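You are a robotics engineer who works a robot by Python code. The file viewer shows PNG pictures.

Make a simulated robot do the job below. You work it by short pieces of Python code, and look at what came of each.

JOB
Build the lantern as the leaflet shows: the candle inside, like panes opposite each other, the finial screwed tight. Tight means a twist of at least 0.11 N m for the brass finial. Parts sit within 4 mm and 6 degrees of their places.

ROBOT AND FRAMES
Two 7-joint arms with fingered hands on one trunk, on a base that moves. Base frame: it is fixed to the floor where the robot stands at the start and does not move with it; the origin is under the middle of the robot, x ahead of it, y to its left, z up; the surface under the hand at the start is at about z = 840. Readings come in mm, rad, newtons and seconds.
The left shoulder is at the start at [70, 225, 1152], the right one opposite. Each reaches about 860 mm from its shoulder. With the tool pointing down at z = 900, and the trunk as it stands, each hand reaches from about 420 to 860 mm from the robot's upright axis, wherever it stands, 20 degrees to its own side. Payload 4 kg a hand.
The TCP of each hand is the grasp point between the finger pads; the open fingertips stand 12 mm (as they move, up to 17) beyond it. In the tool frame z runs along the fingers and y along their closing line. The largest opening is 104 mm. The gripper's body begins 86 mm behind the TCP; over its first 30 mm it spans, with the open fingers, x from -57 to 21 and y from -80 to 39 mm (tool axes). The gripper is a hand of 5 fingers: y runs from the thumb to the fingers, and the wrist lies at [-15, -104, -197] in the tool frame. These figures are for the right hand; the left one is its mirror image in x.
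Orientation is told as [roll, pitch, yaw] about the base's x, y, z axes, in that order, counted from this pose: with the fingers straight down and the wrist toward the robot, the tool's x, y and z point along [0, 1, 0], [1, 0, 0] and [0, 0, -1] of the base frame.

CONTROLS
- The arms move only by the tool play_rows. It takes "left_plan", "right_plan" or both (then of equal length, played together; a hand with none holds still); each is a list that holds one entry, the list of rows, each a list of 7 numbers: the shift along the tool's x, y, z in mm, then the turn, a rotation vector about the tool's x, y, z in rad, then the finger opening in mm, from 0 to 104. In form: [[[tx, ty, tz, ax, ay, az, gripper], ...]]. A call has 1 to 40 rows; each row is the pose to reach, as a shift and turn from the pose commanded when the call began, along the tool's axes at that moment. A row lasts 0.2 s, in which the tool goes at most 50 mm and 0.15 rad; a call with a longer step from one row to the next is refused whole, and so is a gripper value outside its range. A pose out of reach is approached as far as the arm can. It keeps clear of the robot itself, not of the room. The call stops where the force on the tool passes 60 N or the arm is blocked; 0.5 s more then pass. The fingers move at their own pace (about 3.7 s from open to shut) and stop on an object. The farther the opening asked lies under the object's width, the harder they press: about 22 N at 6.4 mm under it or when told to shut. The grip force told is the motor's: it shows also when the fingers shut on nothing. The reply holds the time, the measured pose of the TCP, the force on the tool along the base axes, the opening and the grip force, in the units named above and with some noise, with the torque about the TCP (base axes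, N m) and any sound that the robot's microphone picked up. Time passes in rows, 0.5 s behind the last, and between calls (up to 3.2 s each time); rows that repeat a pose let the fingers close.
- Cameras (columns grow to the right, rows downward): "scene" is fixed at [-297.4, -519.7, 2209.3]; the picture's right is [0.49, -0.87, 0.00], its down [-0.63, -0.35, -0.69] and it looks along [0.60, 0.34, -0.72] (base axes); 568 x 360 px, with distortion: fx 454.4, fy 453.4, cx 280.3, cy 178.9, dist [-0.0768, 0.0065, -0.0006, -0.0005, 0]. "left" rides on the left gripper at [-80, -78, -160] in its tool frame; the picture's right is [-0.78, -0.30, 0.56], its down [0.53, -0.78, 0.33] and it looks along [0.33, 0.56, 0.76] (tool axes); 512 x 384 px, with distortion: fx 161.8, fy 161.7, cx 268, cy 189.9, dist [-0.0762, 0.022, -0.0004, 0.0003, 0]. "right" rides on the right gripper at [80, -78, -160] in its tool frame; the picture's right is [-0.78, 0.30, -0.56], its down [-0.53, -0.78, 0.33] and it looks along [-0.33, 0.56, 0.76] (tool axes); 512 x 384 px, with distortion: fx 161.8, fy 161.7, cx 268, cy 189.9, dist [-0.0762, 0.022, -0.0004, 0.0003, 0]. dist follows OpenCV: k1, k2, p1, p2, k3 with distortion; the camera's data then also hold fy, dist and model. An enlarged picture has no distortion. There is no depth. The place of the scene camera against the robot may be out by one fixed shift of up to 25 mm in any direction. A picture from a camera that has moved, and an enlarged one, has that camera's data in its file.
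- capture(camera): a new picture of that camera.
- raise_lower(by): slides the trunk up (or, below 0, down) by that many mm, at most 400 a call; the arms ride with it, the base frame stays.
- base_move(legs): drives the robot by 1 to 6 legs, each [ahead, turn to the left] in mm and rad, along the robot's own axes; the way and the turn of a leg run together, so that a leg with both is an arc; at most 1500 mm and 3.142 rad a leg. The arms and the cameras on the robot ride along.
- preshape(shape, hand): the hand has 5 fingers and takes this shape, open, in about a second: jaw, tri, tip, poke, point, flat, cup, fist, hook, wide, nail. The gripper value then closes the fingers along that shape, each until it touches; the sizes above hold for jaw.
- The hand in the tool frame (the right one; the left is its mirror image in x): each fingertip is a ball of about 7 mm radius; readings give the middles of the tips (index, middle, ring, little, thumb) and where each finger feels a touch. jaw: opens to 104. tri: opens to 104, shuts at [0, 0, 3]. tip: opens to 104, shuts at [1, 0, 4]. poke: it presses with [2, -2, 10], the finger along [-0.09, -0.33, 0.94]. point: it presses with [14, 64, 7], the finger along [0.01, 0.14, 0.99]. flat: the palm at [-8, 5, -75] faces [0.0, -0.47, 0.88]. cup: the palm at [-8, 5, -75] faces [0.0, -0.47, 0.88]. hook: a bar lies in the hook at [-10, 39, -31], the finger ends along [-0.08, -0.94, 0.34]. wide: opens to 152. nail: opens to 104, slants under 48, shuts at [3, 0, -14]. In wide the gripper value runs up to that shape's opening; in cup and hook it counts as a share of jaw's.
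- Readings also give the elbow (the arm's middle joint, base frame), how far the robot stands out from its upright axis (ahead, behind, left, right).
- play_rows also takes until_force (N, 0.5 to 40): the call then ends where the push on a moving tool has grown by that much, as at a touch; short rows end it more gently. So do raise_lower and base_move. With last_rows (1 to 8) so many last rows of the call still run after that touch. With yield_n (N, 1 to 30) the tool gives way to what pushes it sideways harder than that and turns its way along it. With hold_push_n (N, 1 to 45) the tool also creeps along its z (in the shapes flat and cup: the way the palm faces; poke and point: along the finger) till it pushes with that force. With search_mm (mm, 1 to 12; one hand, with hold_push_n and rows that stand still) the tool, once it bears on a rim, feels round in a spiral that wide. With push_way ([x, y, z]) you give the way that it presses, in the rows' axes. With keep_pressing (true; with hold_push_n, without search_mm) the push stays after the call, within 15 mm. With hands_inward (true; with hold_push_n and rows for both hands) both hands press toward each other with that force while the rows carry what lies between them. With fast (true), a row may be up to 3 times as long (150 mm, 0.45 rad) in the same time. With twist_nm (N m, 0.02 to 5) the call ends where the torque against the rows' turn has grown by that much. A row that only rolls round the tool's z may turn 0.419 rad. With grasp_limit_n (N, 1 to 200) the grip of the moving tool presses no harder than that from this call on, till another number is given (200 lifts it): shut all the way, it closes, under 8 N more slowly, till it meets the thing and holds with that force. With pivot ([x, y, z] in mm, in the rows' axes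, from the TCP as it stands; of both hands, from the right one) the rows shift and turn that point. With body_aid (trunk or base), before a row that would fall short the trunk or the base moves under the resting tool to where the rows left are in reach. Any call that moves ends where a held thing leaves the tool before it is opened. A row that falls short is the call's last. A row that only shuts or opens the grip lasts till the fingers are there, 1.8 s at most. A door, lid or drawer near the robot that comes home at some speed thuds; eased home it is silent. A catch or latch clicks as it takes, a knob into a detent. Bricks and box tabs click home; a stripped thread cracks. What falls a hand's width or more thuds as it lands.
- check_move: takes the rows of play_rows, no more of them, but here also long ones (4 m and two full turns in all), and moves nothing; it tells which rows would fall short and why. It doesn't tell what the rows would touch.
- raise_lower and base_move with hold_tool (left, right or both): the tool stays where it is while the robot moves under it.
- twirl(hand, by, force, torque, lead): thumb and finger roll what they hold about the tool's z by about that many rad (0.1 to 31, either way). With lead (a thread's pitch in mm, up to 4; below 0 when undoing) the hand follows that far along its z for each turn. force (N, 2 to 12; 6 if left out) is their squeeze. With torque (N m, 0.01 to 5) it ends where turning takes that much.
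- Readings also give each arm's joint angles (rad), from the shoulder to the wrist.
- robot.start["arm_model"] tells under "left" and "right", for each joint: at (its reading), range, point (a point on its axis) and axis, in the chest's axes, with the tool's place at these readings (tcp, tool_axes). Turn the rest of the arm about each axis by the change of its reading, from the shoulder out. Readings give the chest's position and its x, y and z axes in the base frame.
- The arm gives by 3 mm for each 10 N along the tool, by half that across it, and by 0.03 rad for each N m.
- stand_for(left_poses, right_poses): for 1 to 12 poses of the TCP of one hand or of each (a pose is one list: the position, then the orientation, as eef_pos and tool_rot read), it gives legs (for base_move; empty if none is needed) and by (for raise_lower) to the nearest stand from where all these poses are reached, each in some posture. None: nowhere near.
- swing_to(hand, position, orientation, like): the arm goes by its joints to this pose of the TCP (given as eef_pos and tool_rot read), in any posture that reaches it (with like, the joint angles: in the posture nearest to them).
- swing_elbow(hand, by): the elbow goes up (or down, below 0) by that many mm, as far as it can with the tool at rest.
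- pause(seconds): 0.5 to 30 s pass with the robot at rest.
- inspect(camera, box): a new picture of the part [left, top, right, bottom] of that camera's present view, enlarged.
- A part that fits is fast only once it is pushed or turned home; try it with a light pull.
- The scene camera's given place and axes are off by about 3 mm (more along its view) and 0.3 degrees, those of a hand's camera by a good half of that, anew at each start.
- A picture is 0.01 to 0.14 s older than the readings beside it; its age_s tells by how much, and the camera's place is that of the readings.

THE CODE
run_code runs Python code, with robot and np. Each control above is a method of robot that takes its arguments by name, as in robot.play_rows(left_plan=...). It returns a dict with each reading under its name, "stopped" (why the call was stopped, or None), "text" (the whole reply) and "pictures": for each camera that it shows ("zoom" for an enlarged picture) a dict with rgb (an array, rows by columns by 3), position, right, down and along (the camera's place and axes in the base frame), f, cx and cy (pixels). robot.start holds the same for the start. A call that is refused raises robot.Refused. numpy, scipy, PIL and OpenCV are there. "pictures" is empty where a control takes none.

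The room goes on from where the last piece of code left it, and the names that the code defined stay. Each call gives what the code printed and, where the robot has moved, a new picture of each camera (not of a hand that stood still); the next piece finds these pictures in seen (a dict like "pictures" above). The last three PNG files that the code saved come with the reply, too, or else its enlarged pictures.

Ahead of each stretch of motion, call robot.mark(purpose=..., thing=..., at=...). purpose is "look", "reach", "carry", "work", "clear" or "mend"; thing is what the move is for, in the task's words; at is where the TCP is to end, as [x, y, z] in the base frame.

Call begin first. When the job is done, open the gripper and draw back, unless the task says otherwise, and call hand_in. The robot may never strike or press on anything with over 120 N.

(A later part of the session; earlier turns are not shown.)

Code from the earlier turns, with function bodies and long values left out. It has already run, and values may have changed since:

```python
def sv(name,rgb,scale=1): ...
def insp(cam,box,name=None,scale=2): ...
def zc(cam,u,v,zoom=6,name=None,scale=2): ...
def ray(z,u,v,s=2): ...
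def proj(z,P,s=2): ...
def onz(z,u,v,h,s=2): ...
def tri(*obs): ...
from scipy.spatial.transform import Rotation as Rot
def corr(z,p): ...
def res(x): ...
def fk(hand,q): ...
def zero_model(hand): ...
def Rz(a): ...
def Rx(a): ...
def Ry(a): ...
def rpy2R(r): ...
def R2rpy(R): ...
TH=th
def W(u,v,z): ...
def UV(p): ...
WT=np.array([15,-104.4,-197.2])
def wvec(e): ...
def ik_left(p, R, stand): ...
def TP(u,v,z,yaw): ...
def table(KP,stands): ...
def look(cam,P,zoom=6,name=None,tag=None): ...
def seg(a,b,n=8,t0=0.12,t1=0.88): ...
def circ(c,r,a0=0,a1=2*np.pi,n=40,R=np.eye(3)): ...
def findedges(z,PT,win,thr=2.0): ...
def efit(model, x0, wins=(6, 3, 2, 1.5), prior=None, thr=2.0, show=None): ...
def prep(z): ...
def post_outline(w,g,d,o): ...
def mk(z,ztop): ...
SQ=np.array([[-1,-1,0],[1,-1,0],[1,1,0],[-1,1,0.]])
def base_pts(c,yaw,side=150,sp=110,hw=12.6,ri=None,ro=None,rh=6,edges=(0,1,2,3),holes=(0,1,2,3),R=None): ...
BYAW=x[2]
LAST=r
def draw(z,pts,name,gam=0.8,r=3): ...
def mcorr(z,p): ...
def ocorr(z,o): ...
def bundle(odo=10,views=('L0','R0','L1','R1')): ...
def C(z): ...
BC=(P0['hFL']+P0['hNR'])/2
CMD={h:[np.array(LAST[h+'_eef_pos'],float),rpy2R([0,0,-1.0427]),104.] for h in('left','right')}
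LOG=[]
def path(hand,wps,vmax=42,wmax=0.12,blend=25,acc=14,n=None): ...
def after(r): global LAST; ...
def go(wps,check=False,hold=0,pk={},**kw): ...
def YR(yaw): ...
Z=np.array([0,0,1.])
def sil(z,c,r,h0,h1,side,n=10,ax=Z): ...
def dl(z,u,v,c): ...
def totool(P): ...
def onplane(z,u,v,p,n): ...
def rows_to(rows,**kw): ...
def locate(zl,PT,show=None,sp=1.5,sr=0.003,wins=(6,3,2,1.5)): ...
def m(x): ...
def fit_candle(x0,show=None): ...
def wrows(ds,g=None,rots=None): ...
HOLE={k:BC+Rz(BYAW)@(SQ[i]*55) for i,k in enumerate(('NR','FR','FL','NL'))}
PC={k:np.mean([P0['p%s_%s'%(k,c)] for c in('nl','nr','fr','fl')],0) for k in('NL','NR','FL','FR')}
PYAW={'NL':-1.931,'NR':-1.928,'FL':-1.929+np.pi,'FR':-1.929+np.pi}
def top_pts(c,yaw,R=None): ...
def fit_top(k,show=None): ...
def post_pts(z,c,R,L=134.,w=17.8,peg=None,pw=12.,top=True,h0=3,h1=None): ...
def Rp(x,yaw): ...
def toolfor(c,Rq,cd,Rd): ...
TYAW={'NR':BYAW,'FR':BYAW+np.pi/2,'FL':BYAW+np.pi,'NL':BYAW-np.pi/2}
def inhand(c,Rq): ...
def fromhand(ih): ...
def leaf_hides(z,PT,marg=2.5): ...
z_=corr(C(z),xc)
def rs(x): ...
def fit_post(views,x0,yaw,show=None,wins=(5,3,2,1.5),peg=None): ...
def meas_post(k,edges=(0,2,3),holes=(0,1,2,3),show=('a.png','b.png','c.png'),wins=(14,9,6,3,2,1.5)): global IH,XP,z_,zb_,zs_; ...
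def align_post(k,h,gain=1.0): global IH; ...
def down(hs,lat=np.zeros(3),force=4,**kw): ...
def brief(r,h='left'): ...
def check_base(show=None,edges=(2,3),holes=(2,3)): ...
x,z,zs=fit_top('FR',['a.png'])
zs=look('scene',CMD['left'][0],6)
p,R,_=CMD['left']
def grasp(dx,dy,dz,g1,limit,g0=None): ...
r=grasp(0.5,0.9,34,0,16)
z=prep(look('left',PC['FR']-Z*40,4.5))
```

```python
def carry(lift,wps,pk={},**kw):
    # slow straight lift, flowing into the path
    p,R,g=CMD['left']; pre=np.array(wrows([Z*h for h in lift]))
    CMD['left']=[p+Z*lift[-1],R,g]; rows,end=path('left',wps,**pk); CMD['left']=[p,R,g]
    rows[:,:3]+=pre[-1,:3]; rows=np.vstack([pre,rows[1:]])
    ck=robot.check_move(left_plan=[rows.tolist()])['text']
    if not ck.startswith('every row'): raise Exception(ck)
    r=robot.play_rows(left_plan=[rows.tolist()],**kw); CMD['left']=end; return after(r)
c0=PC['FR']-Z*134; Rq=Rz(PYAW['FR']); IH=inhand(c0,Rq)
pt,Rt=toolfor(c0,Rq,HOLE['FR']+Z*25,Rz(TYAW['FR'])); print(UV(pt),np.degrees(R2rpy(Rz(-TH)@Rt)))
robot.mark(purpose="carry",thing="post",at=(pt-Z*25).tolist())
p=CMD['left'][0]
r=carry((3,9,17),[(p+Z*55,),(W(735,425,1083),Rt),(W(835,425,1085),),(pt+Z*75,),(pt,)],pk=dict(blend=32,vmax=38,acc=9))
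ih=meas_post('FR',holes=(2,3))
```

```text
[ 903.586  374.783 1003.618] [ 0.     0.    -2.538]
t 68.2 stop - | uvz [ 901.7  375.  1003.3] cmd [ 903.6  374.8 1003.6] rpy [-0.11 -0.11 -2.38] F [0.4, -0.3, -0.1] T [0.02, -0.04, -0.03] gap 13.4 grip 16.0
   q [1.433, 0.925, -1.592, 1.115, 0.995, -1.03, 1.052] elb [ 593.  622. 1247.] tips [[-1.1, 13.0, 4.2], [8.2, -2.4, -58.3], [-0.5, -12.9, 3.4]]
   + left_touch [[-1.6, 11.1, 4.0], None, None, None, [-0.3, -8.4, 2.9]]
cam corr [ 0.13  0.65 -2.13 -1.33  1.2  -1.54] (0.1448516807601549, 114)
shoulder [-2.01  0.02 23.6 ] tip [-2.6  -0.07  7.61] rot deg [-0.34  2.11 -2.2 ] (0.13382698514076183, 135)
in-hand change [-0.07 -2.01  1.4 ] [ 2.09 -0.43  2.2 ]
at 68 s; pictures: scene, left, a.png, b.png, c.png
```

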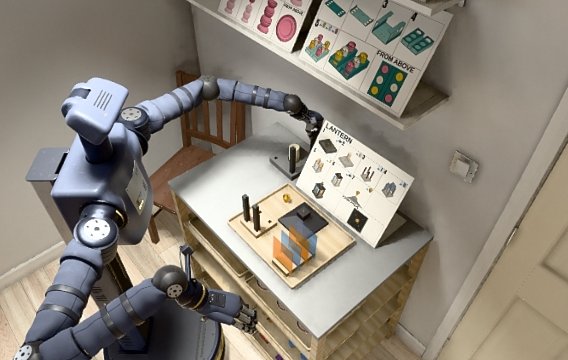

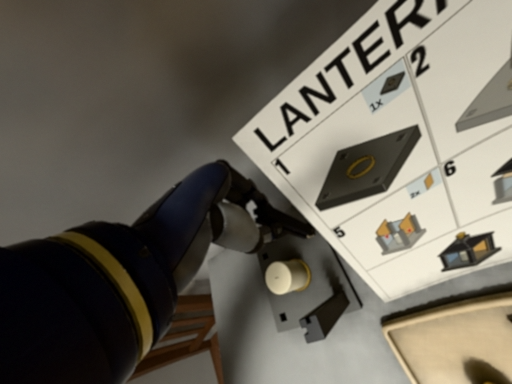

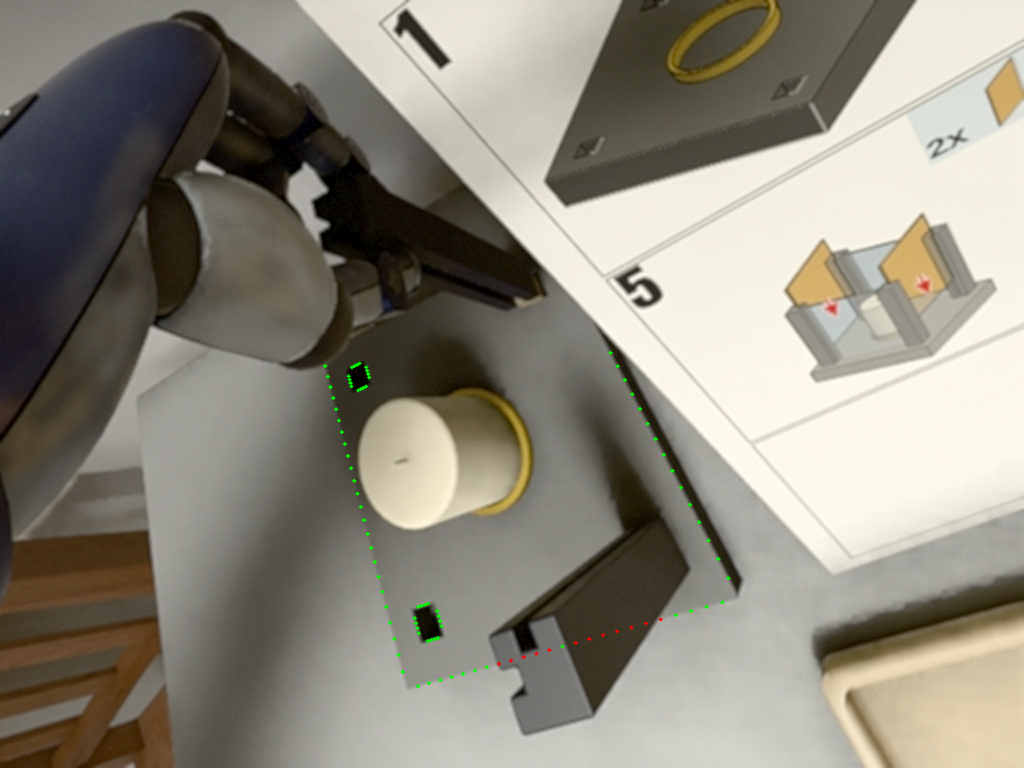

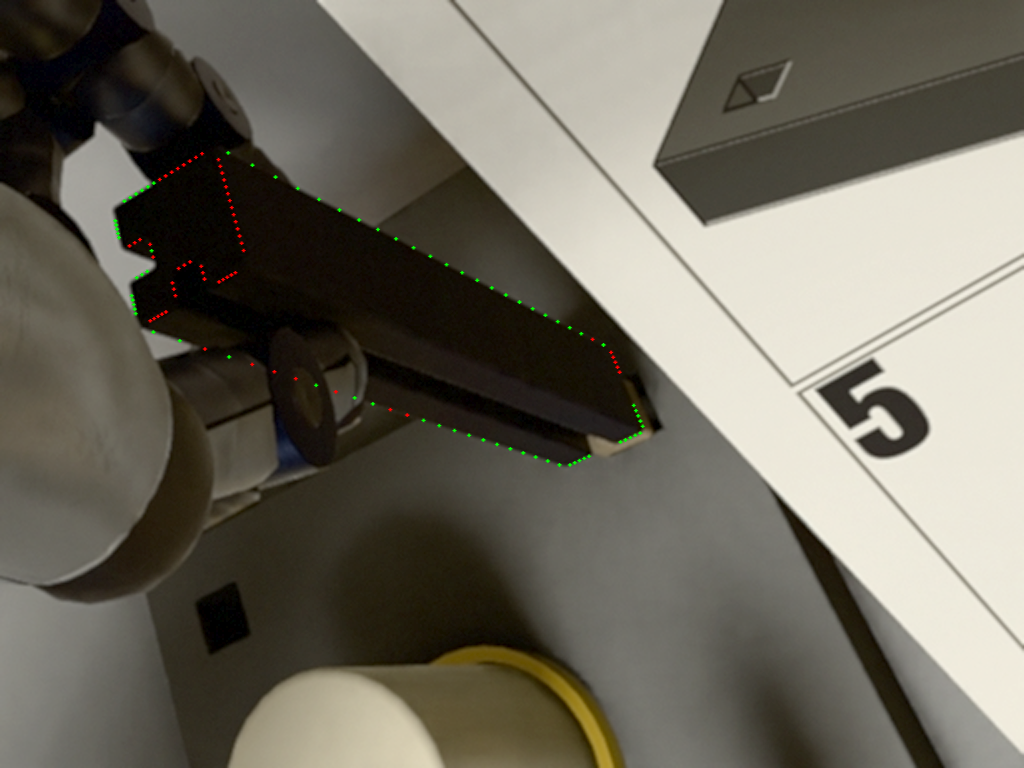

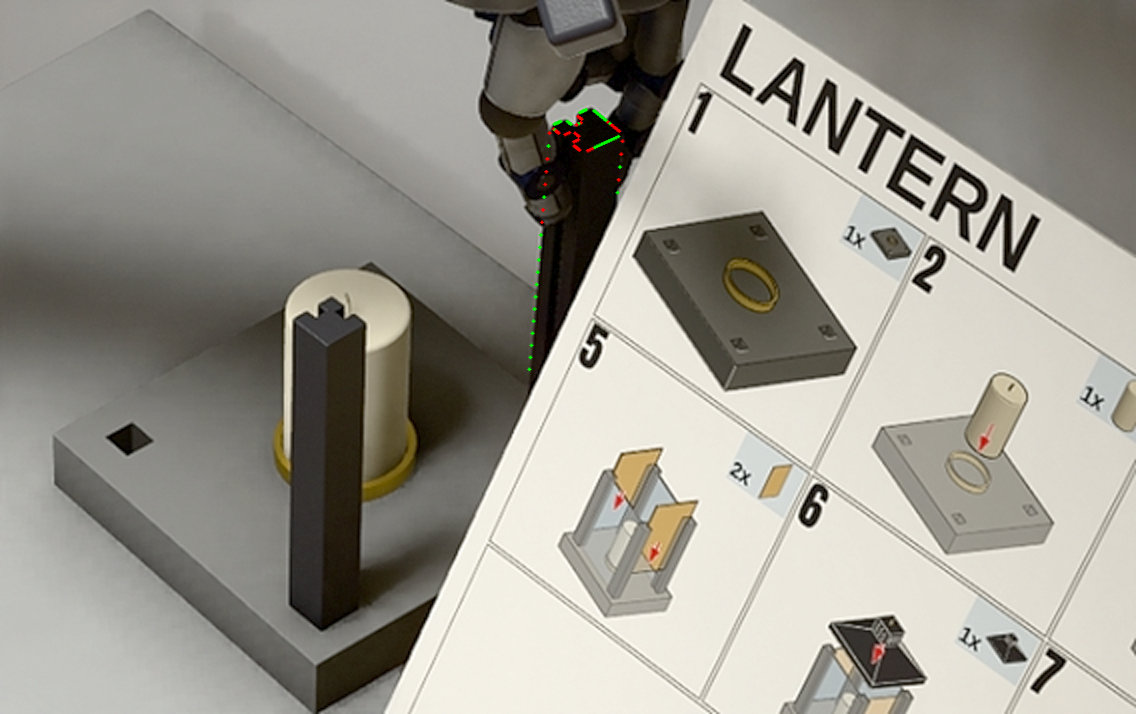

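```python
r=align_post('FR',18.8); ih=meas_post('FR',holes=(2,3),show=(None,'b.png','c.png'))
draw(z_,np.vstack([base_pts(BC,BYAW,edges=(),holes=(1,))]),'a.png',0.5,1)
```

```text
t 69.2 stop - | uvz [902.8 375.5 998.8] cmd [901.3 374.1 998.8] rpy [ 0.34 -1.78 -0.32] F [0.2, -0.2, -0.5] T [0.04, 0.02, 0.04] gap 13.4 grip 15.8
   q [1.422, 0.923, -1.6, 1.143, 0.932, -1.04, 1.136] elb [ 591.  618. 1244.] tips [[-1.1, 13.0, 4.2], [8.2, -2.4, -58.3], [-0.5, -12.9, 3.4]]
   + left_touch [[-1.1, 10.2, 5.1], None, None, None, [0.5, -8.3, 3.1]]
cam corr [ 0.13  0.77 -1.41 -0.78  0.33 -0.27] (0.14773379646377024, 107)
shoulder [-0.26 -0.71 21.41] tip [-0.28 -0.64  5.41] rot deg [ 0.27  0.07 -0.5 ] (0.20268040375261442, 137)
in-hand change [-0.7  -0.16 -2.62] [0.07 0.25 0.51]
at 69 s; pictures: scene, left, b.png, c.png, a.png
```

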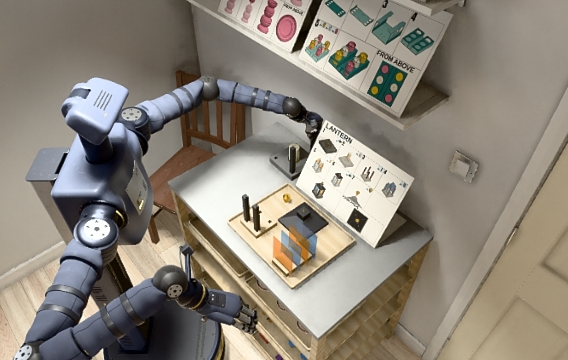

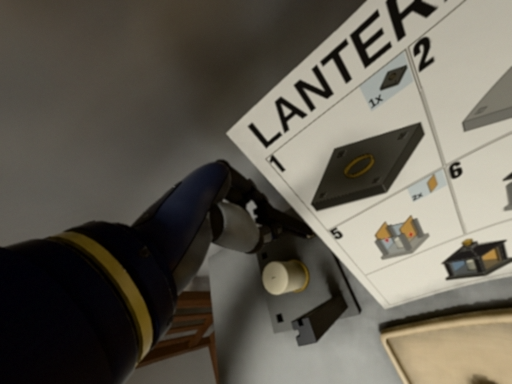

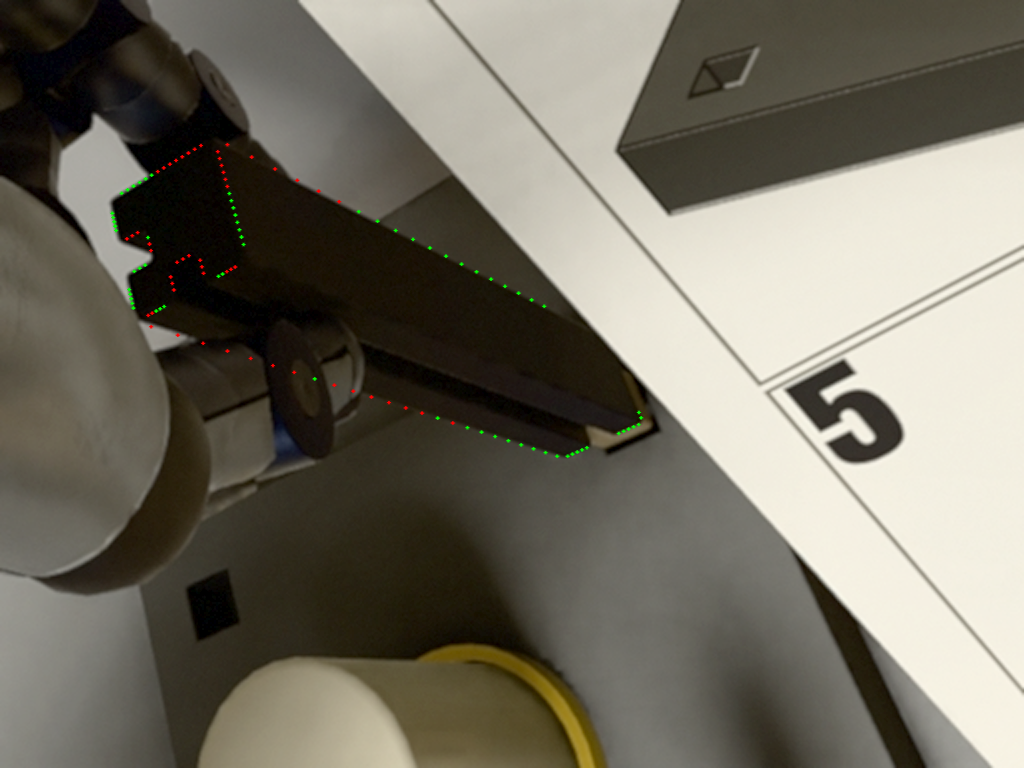

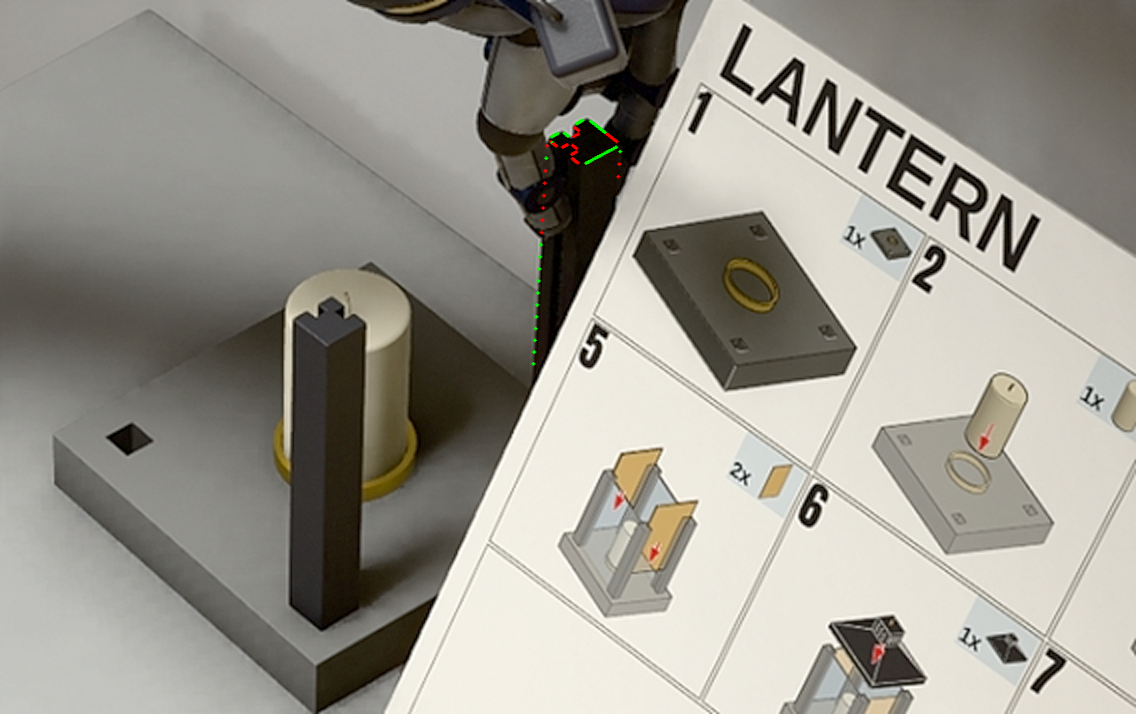

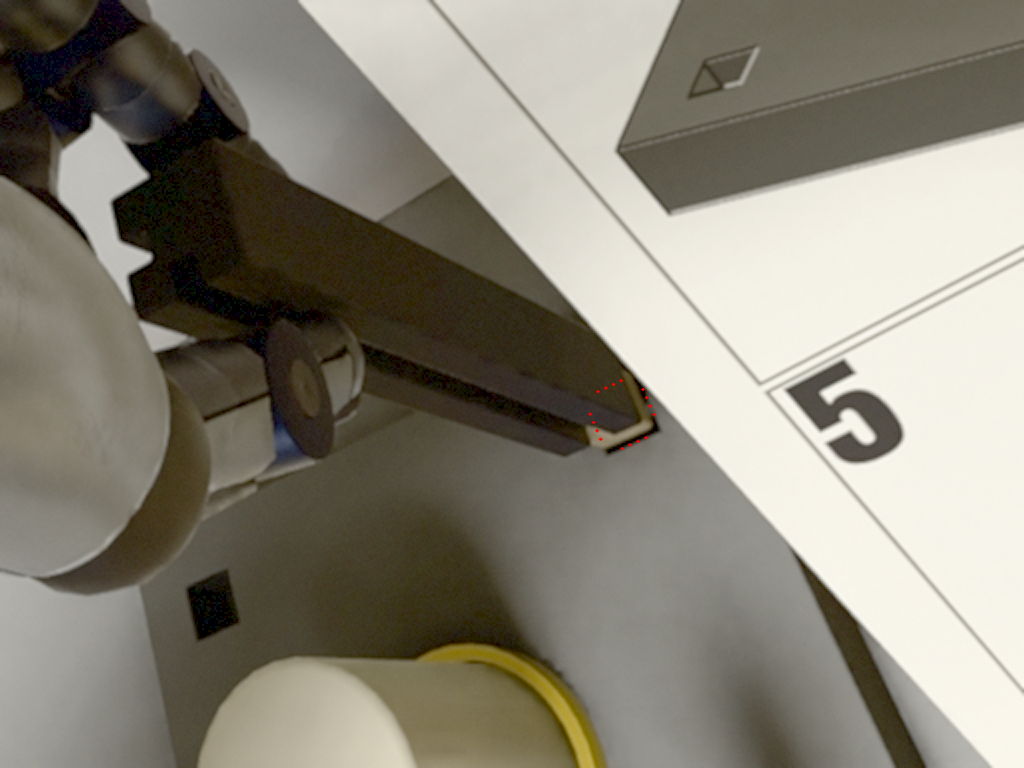

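```python
r=down([1,2.5,4,6,9,12,15,18,20,21.5,23.5],W(0,0.3,0),4.5)
ih=meas_post('FR',holes=(2,3),show=(None,'b.png','c.png'))
```

```text
t 72.2 stop stopped in row 11 (left hand): the force on the tool changed by as much as was asked; the  | uvz [900.5 374.8 979.6] cmd [901.3 374.4 975.3] rpy [ 0.34 -1.89 -0.32] F [1.1, 0.7, 2.5] T [0.01, -0.03, 0.01] gap 13.4 grip 15.9
   q [1.384, 0.913, -1.599, 1.124, 0.913, -1.007, 1.155] elb [ 591.  615. 1239.] tips [[-1.1, 13.0, 4.2], [8.2, -2.4, -58.3], [-0.5, -12.9, 3.4]]
   + left_touch [[-1.4, 9.5, 4.6], None, None, None, [0.3, -8.3, 3.2]]
went down 19.2
cam corr [ 1.55  0.64 -2.52 -2.07 -0.75  0.02] (0.18680597197122142, 102)
shoulder [-0.08 -0.38 -0.02] tip [ -0.14  -0.41 -16.02] rot deg [-0.13  0.22 -0.26] (0.1643344062206123, 111)
in-hand change [-0.67 -0.06 -0.43] [ 0.21 -0.14  0.26]
at 72 s; pictures: scene, left, b.png, c.png
```

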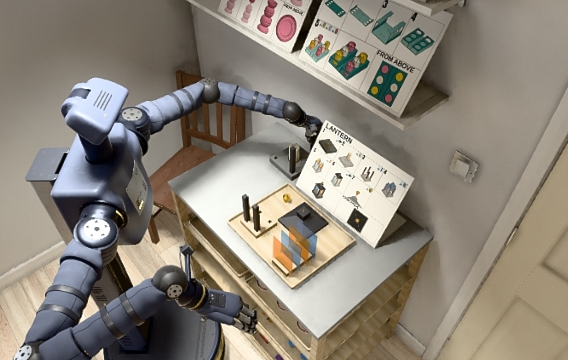

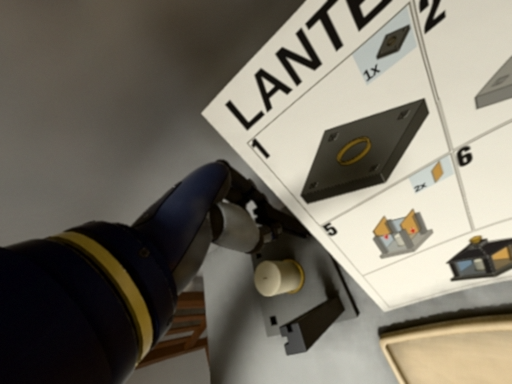

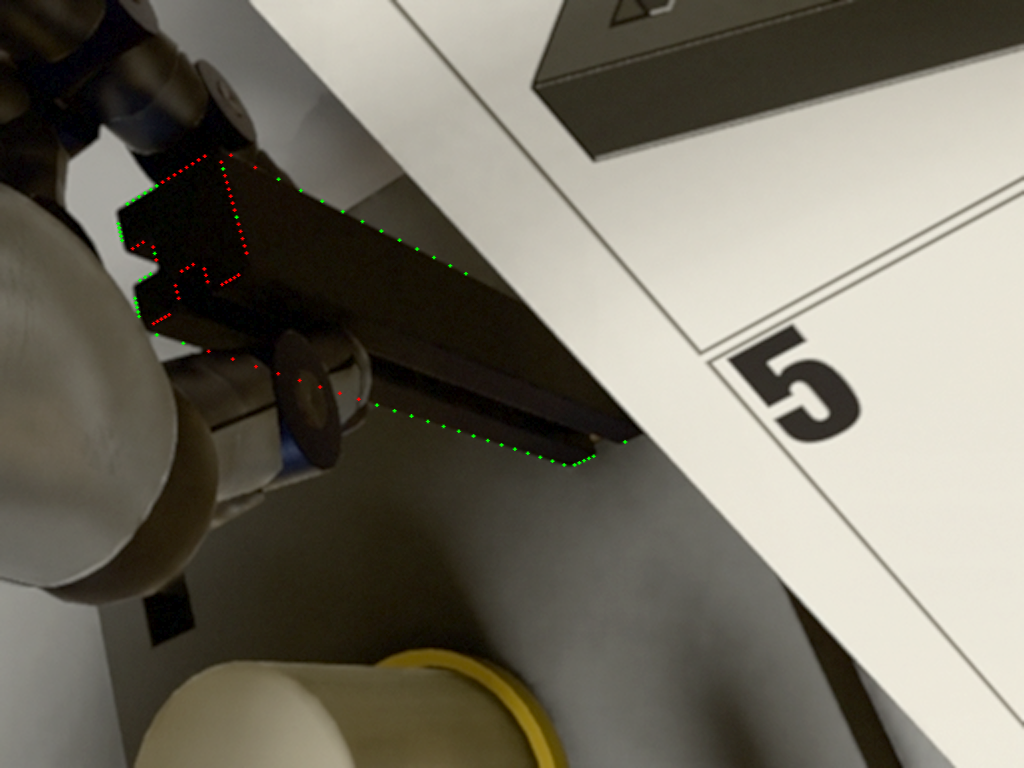

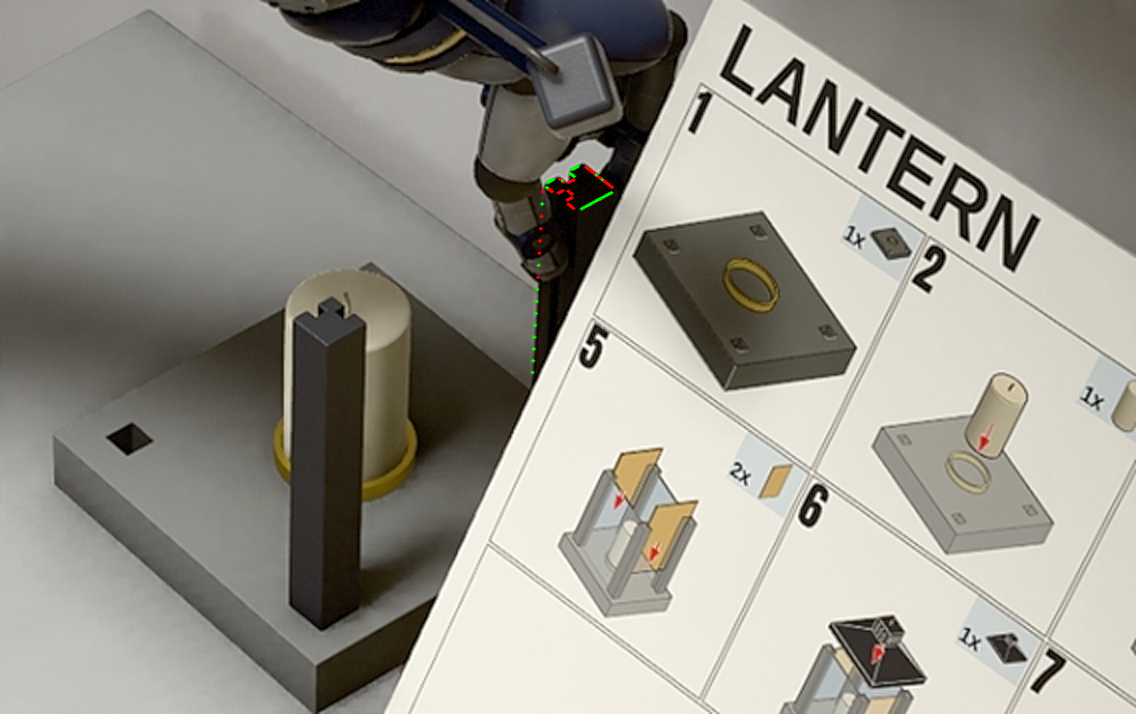

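```python
def safe_go(wps,pk={},**kw):
    rows,end=path('left',wps,**pk); ck=robot.check_move(left_plan=[rows.tolist()])['text']
    if not ck.startswith('every row'): raise Exception(ck)
    return go(wps,pk=pk,**kw)
p,R,_=CMD['left']
robot.mark(purpose="clear",thing="post",at=(p+Z*60).tolist())
r=rows_to([[0,0,0,0,0,0,34]])
robot.mark(purpose="reach",thing="post",at=(PC['NR']-Z*18).tolist())
r=safe_go([(p+Z*65,None,34),(PC['NR']+W(15,5,50),YR(-0.7)),(PC['NR']+W(0.5,0,16),)],pk=dict(blend=25,acc=11))
x,z,zs=fit_top('NR',['a.png']); OFF=(np.r_[x[:2],PC['NR'][2]]-r['left_eef_pos'])@CMD['left'][1]; print(OFF)
check_base(['c.png'],holes=(3,))
```

```text
t 73.7 stop - | uvz [901.8 374.5 977.9] cmd [901.3 374.4 979.6] rpy [ 0.4  -1.95 -0.2 ] F [-0.3, -1.1, 0.1] T [0.0, 0.0, -0.03] gap 33.5 grip 0.1
   q [1.382, 0.911, -1.599, 1.121, 0.915, -1.005, 1.154] elb [ 591.  615. 1239.] tips [[-0.3, 23.5, 4.1], [7.8, -4.4, -48.7], [-0.4, -24.3, 3.1]]
   + left_mean force [-0.13, 0.05, 0.97]
t 77.6 stop - | uvz [ 497.4  241.8 1011.4] cmd [ 495.4  241.1 1013.2] rpy [-0.11 -0.17 -0.95] F [0.8, -0.5, -0.2] T [-0.01, 0.01, 0.0] gap 33.5 grip 0.0
   q [1.602, 0.527, -1.845, 2.161, 0.979, -1.794, 2.328] elb [ 585.  490. 1281.] tips [[-0.3, 23.5, 4.1], [8.7, -3.4, -46.9], [0.4, -24.9, 3.8]]
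seen minus map (uv) [-0.017  1.54   0.   ] -0.14003046879857786 (0.2179049805511061, 56)
[ 0.812 -2.509 14.159]
base shift [-0.32  0.09  0.  ] -0.02 (0.07136548184548486, 68)
at 78 s; pictures: scene, left, a.png, c.png
```

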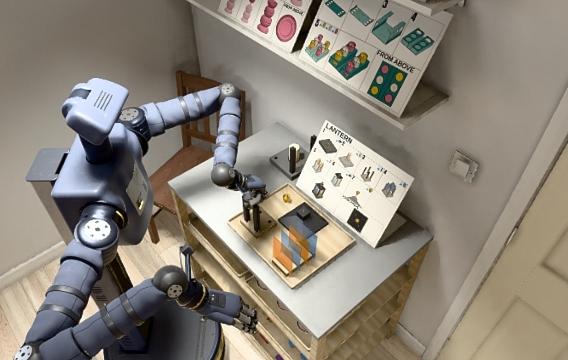

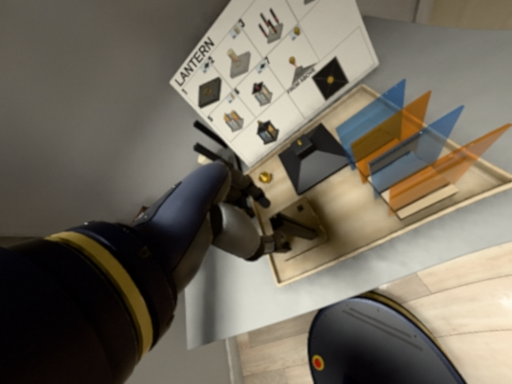

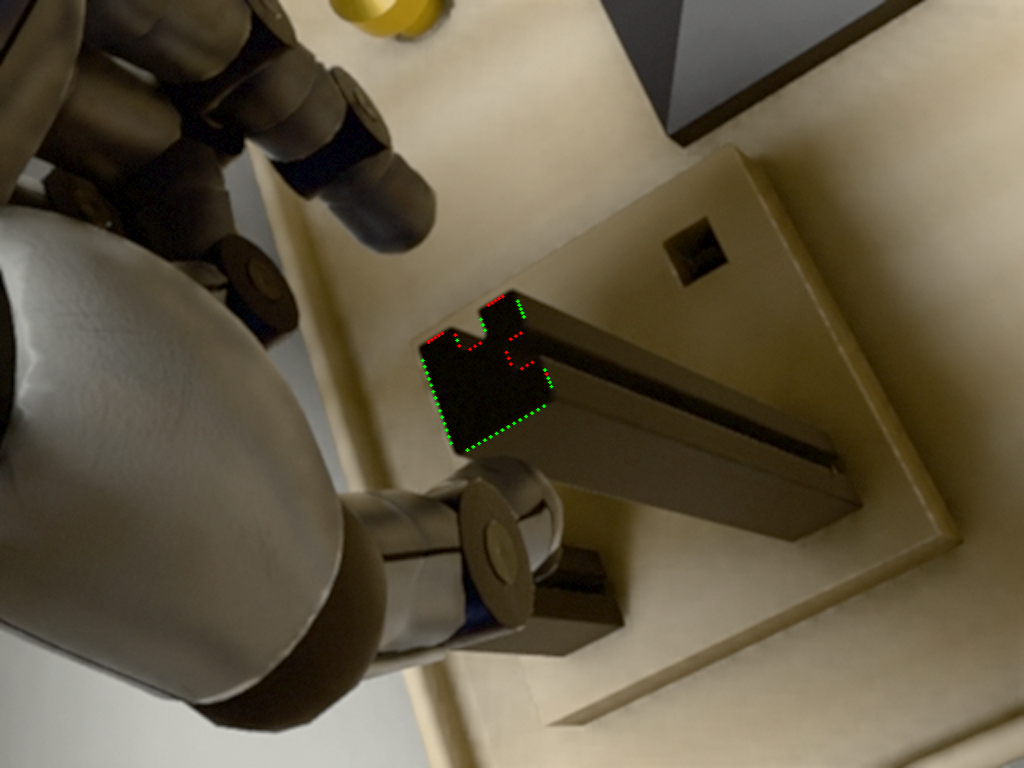

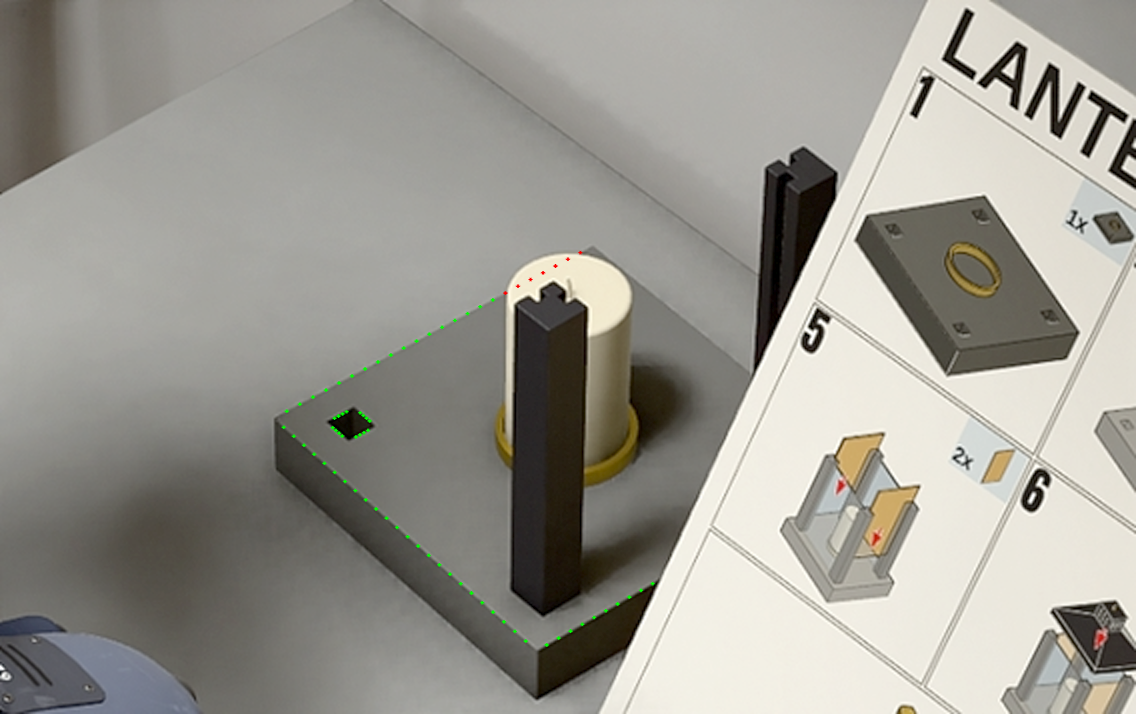

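```python
D=np.array([(c-e)@Re for e,Re,c,Rc,pc,Rcm in LOG]); CT=D.mean(0); print(CT,D.std(0))
RC=Rot.from_matrix([Re.T@Rc for e,Re,c,Rc,pc,Rcm in LOG]).mean().as_matrix()
def tcp_cam():
    e,Re,c,Rc,pc,Rcm=LOG[-1]; R=Rot.from_matrix(Rc@RC.T).as_matrix(); return c-R@CT,R
t,R=tcp_cam(); OFF=(np.r_[x[:2],PC['NR'][2]]-t)@R; print(OFF,UV(t))
r=grasp(OFF[0]-0.2,OFF[1]+0.2,OFF[2]+17.5,0,16)
z=prep(look('left',PC['NR']-Z*40,4.5)); draw(C(z),None,'a.png',0.6)
```

```text
[ -80.207  -77.95  -160.199] [0.858 0.776 0.738]
[-0.598 -1.625 14.237] [ 496.461  243.185 1011.486]
t 80.5 stop - | uvz [493.5 242.1 978.7] cmd [494.  240.3 981.5] rpy [-0.06 -0.17 -0.78] F [1.2, 0.9, -0.5] T [-0.01, -0.03, 0.19] gap 13.6 grip 15.7
   q [1.559, 0.499, -1.908, 2.129, 0.918, -1.756, 2.368] elb [ 584.  481. 1266.] tips [[-11.8, 10.2, 3.7], [7.8, -3.0, -52.4], [-2.1, -16.9, 2.3]]
   + left_mean force [-0.02, 0.33, 0.1]
   + left_touch [[-11.9, 6.9, 3.3], None, None, None, [-3.1, -10.9, 3.2]]
at 80 s; pictures: scene, left, a.png
```

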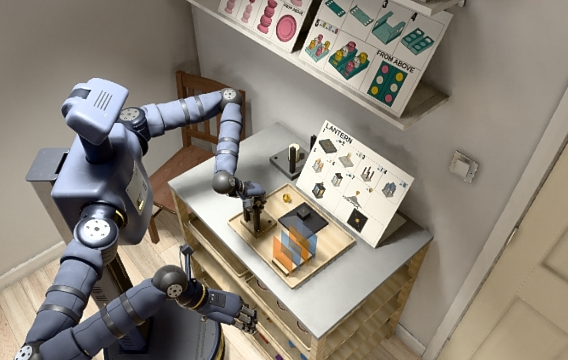

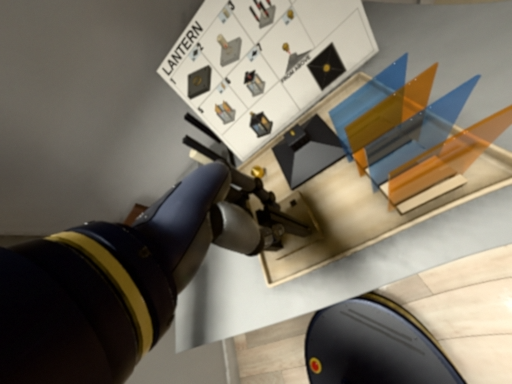

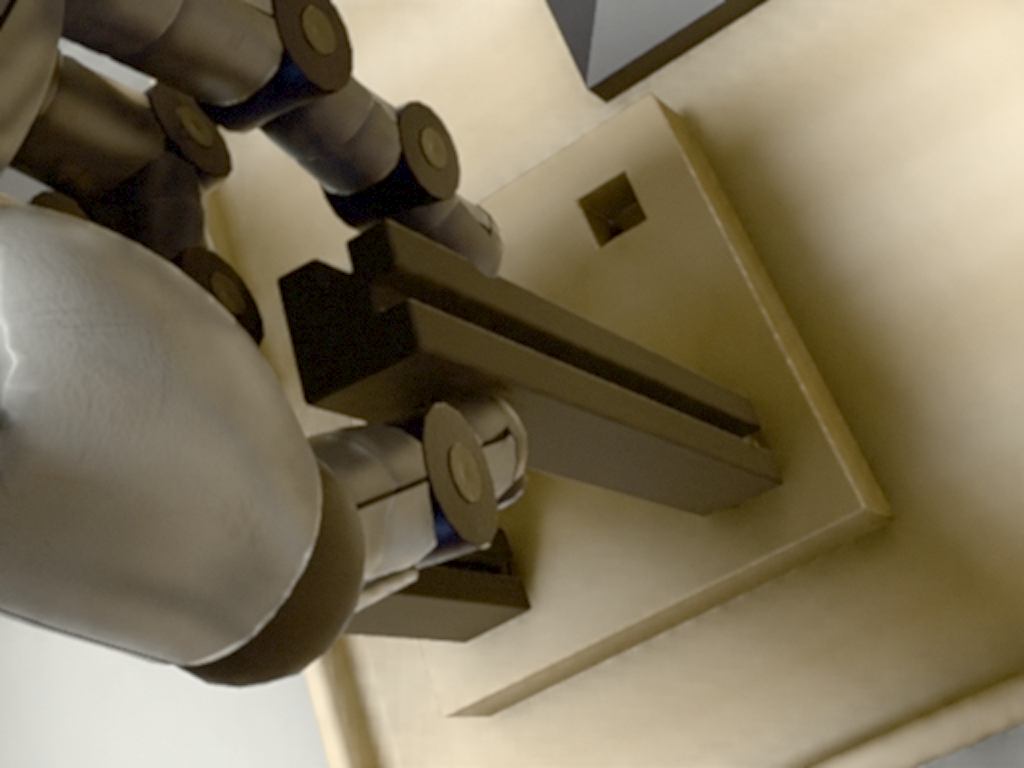

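```python
robot.mark(purpose="mend",thing="post",at=CMD['left'][0].tolist())
r=rows_to([[0,0,0,0,0,0,28]])
x,z,zs=fit_top('NR',['a.png']); t,R=tcp_cam(); OFF=(np.r_[x[:2],PC['NR'][2]]-t)@R; print(OFF,UV(t))
```

```text
t 81.8 stop - | uvz [493.9 241.3 980.4] cmd [494.  240.3 981.5] rpy [-0.06 -0.11 -1.  ] F [0.8, 0.2, -0.6] T [0.02, 0.04, -0.02] gap 29.1 grip 0.1
   q [1.559, 0.501, -1.908, 2.129, 0.918, -1.752, 2.367] elb [ 584.  481. 1266.] tips [[-2.7, 20.5, 4.5], [9.0, -3.4, -48.9], [0.7, -21.8, 2.8]]
   + left_mean force [0.24, 0.39, -0.1]
seen minus map (uv) [-0.339 -1.096  0.   ] -2.1040652431481273 (0.3316870567033993, 33)
[ -1.865   0.971 -17.592] [493.677 241.847 979.646]
at 82 s; pictures: scene, left, a.png
```

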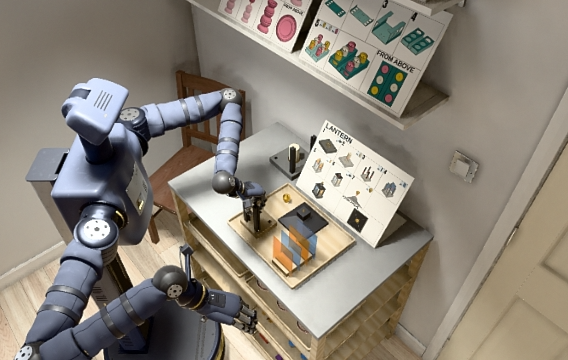

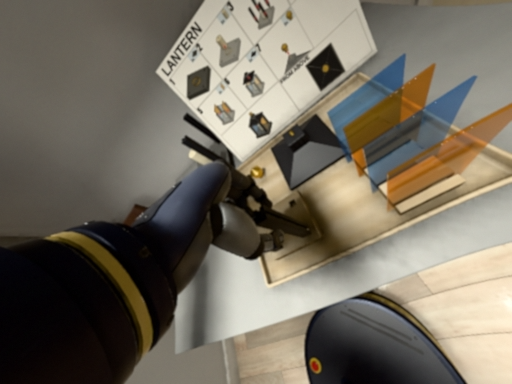

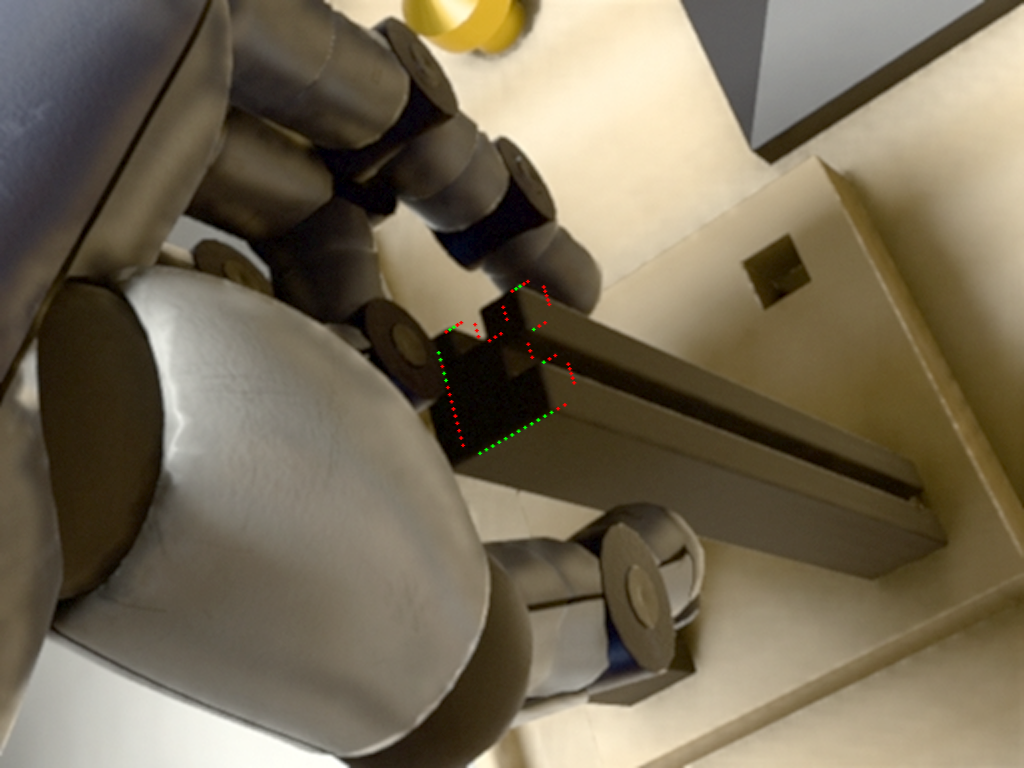

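```python
q=np.array([onz(C(z),u,v,PC['NR'][2]) for u,v in((521,285),(553,412),(455,466))]); print(((q[0]+q[2])/2-t)@R)
r=rows_to([[0,0.8,0,0,0,0,28],[0,0.8,0,0,0,0,0]],grasp_limit_n=7.5)
z=prep(look('left',PC['NR']-Z*40,4.5)); draw(C(z),None,'a.png',0.6)
```

```text
[  0.547   1.086 -17.593]
t 83.5 stop - | uvz [495.6 239.2 979.9] cmd [494.8 240.3 981.5] rpy [ 0.06 -0.11 -1.  ] F [0.1, -0.8, 0.4] T [0.01, 0.0, 0.02] gap 13.5 grip 7.5
   q [1.559, 0.499, -1.908, 2.126, 0.918, -1.751, 2.363] elb [ 584.  481. 1266.] tips [[-1.1, 11.9, 4.3], [8.8, -2.5, -53.0], [0.1, -16.1, 2.7]]
   + left_touch [[-0.7, 7.5, 4.2], None, None, None, [-1.2, -10.0, 2.9]]
at 84 s; pictures: scene, left, a.png
```

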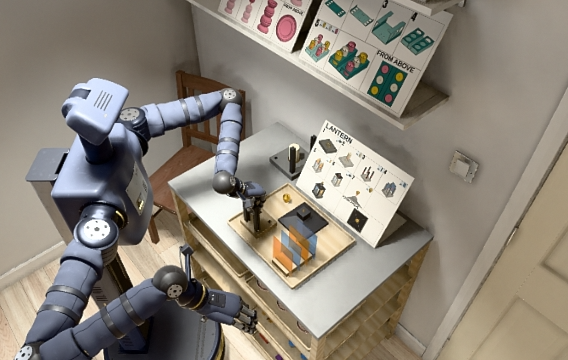

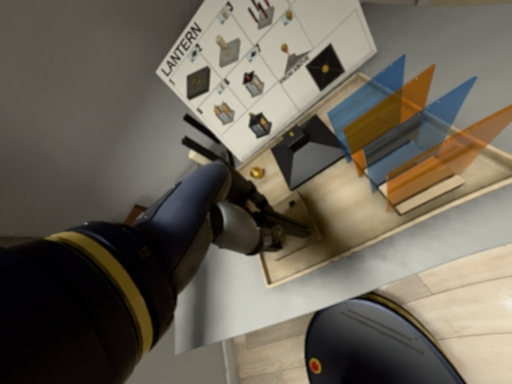

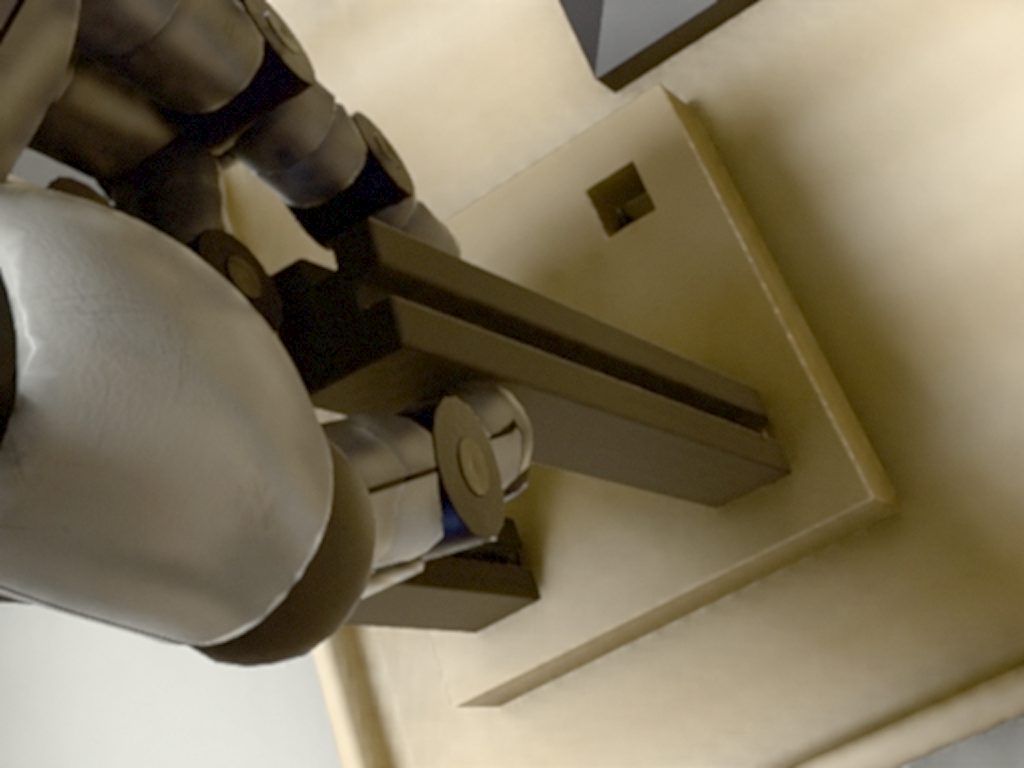

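```python
c0=PC['NR']-Z*134+Z*1.3; Rq=Rz(PYAW['NR']); IH=inhand(c0,Rq)
pt,Rt=toolfor(c0,Rq,HOLE['FL']+Z*25,Rz(TYAW['FL'])); print(UV(pt),np.degrees(R2rpy(Rz(-TH)@Rt)))
robot.mark(purpose="carry",thing="post",at=(pt-Z*25).tolist())
p=CMD['left'][0]
r=carry((3,9,17),[(p+Z*48,),(W(570,260,1035),YR(-15)),(W(760,488,1035),YR(-72)),(pt+W(0,2,26),Rt),(pt,)],pk=dict(blend=28,vmax=36,acc=9))
ih=meas_post('FL',edges=(1,2,3),holes=(3,))
```

```text
[ 907.029  484.367 1004.581] [  0.     0.   -92.59]
Traceback (most recent call last):
  File "code59", line 6, in <module>
    r=carry((3,9,17),[(p+Z*48,),(W(570,260,1035),YR(-15)),(W(760,488,1035),YR(-72)),(pt+W(0,2,26),Rt),(pt,)],pk=dict(blend=28,vmax=36,acc=9))
  File "code52", line 8, in carry
    if not ck.startswith('every row'): raise Exception(ck)
                                       ^^^^^^^^^^^^^^^^^^^
Exception: left hand would fall short: row 20, 21, 22, 23 (row 20: the arm is stretched; short by 6.0 mm and 0.017 rad; no clear posture reaches the last pose from here; it does with the base 100.0 mm ahead and 0.0 to the left; it does with the tool turned by [0.209, -0.489, 0.0] rad about the base axes; with body_aid the robot looks for a place from which the rows are in reach)
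left fingertips at the last pose, as now bent (base frame): [[1012.0, 141.0, 999.0], [1027.0, 151.0, 1056.0], [1043.0, 150.0, 1064.0], [1053.0, 145.0, 1070.0], [1023.0, 167.0, 1000.0]]
at 84 s; pictures: scene
```

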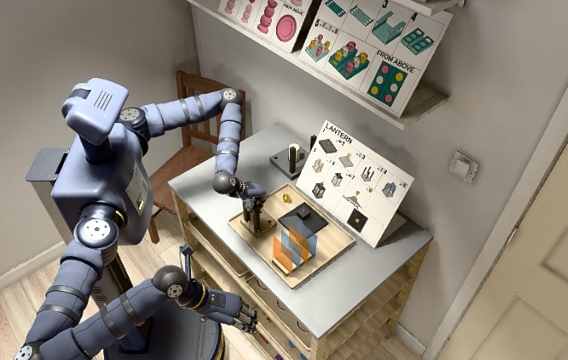

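```python
ST=[*LAST['chest position'][:2],-1.042,LAST['chest position'][2]]
def ikm(p,R):
    r=ik_left(p,R,ST)
    if r is None: return None
    i=r[1].argmax(); return round(r[1][i],2),r[0][i].round(2),UV(r[2][i]).round(0)
for tl in (0,8,12,16):
    Rl=Ry(np.radians(tl))
    print(tl,UV(YR(0)@Rl@WT).round(0),'pick',ikm(PC['NL']-Z*18,YR(-1)@Rl),ikm(PC['NL']+Z*30,YR(-1)@Rl))
    print('      place',ikm(HOLE['FL']+Z*116,YR(-92.5)@Rl))
p,R,_=CMD['left']
go([(p+Z*50,),(HOLE['NL']+Z*170,YR(-2)),(PC['NL']+Z*40,YR(-1)@Ry(np.radians(12))),(PC['NL']-Z*18,),(PC['NL']+Z*40,),(HOLE['FL']+Z*170,YR(-92.5)@Ry(np.radians(12))),(HOLE['FL']+Z*114,)],check=True,pk=dict(vmax=48,wmax=0.14))
```

```text
0 [-104.   15.  197.] pick (np.float64(0.2), array([ 1.55,  0.67, -1.95,  2.32,  0.84, -1.77,  2.39]), array([ 596.,  535., 1266.])) (np.float64(0.15), array([ 1.66,  0.69, -1.88,  2.36,  0.99, -1.81,  2.36]), array([ 597.,  541., 1296.]))
      place None
8 [-104.  -13.  197.] pick (np.float64(0.28), array([ 1.74,  0.51, -2.14,  2.23,  1.06, -1.68,  2.42]), array([ 586.,  486., 1319.])) (np.float64(0.24), array([ 1.79,  0.57, -2.  ,  2.28,  1.15, -1.77,  2.35]), array([ 588.,  505., 1333.]))
      place None
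12 [-104.  -26.  196.] pick (np.float64(0.32), array([ 1.79,  0.44, -2.18,  2.19,  1.15, -1.65,  2.4 ]), array([ 578.,  467., 1335.])) (np.float64(0.28), array([ 1.9 ,  0.47, -2.12,  2.23,  1.26, -1.69,  2.35]), array([ 575.,  482., 1367.]))
      place (np.float64(0.23), array([ 1.58,  0.55,  2.31,  0.53, -1.55, -1.32, -2.15]), array([ 596.,  530., 1267.]))
16 [-104.  -40.  194.] pick (np.float64(0.34), array([ 1.83,  0.37, -2.23,  2.14,  1.23, -1.63,  2.38]), array([ 569.,  448., 1348.])) (np.float64(0.33), array([ 1.94,  0.41, -2.17,  2.19,  1.34, -1.66,  2.32]), array([ 565.,  464., 1381.]))
      place (np.float64(0.4), array([ 1.57,  0.45,  2.12,  0.7 , -1.3 , -1.35, -2.29]), array([ 591.,  499., 1268.]))
36 every row is in reach
left fingertips at the last pose, as now bent (base frame): [[1013.0, 140.0, 971.0], [1017.0, 155.0, 1028.0], [1031.0, 155.0, 1039.0], [1040.0, 150.0, 1048.0], [1025.0, 166.0, 972.0]]
at 84 s; pictures: scene
```

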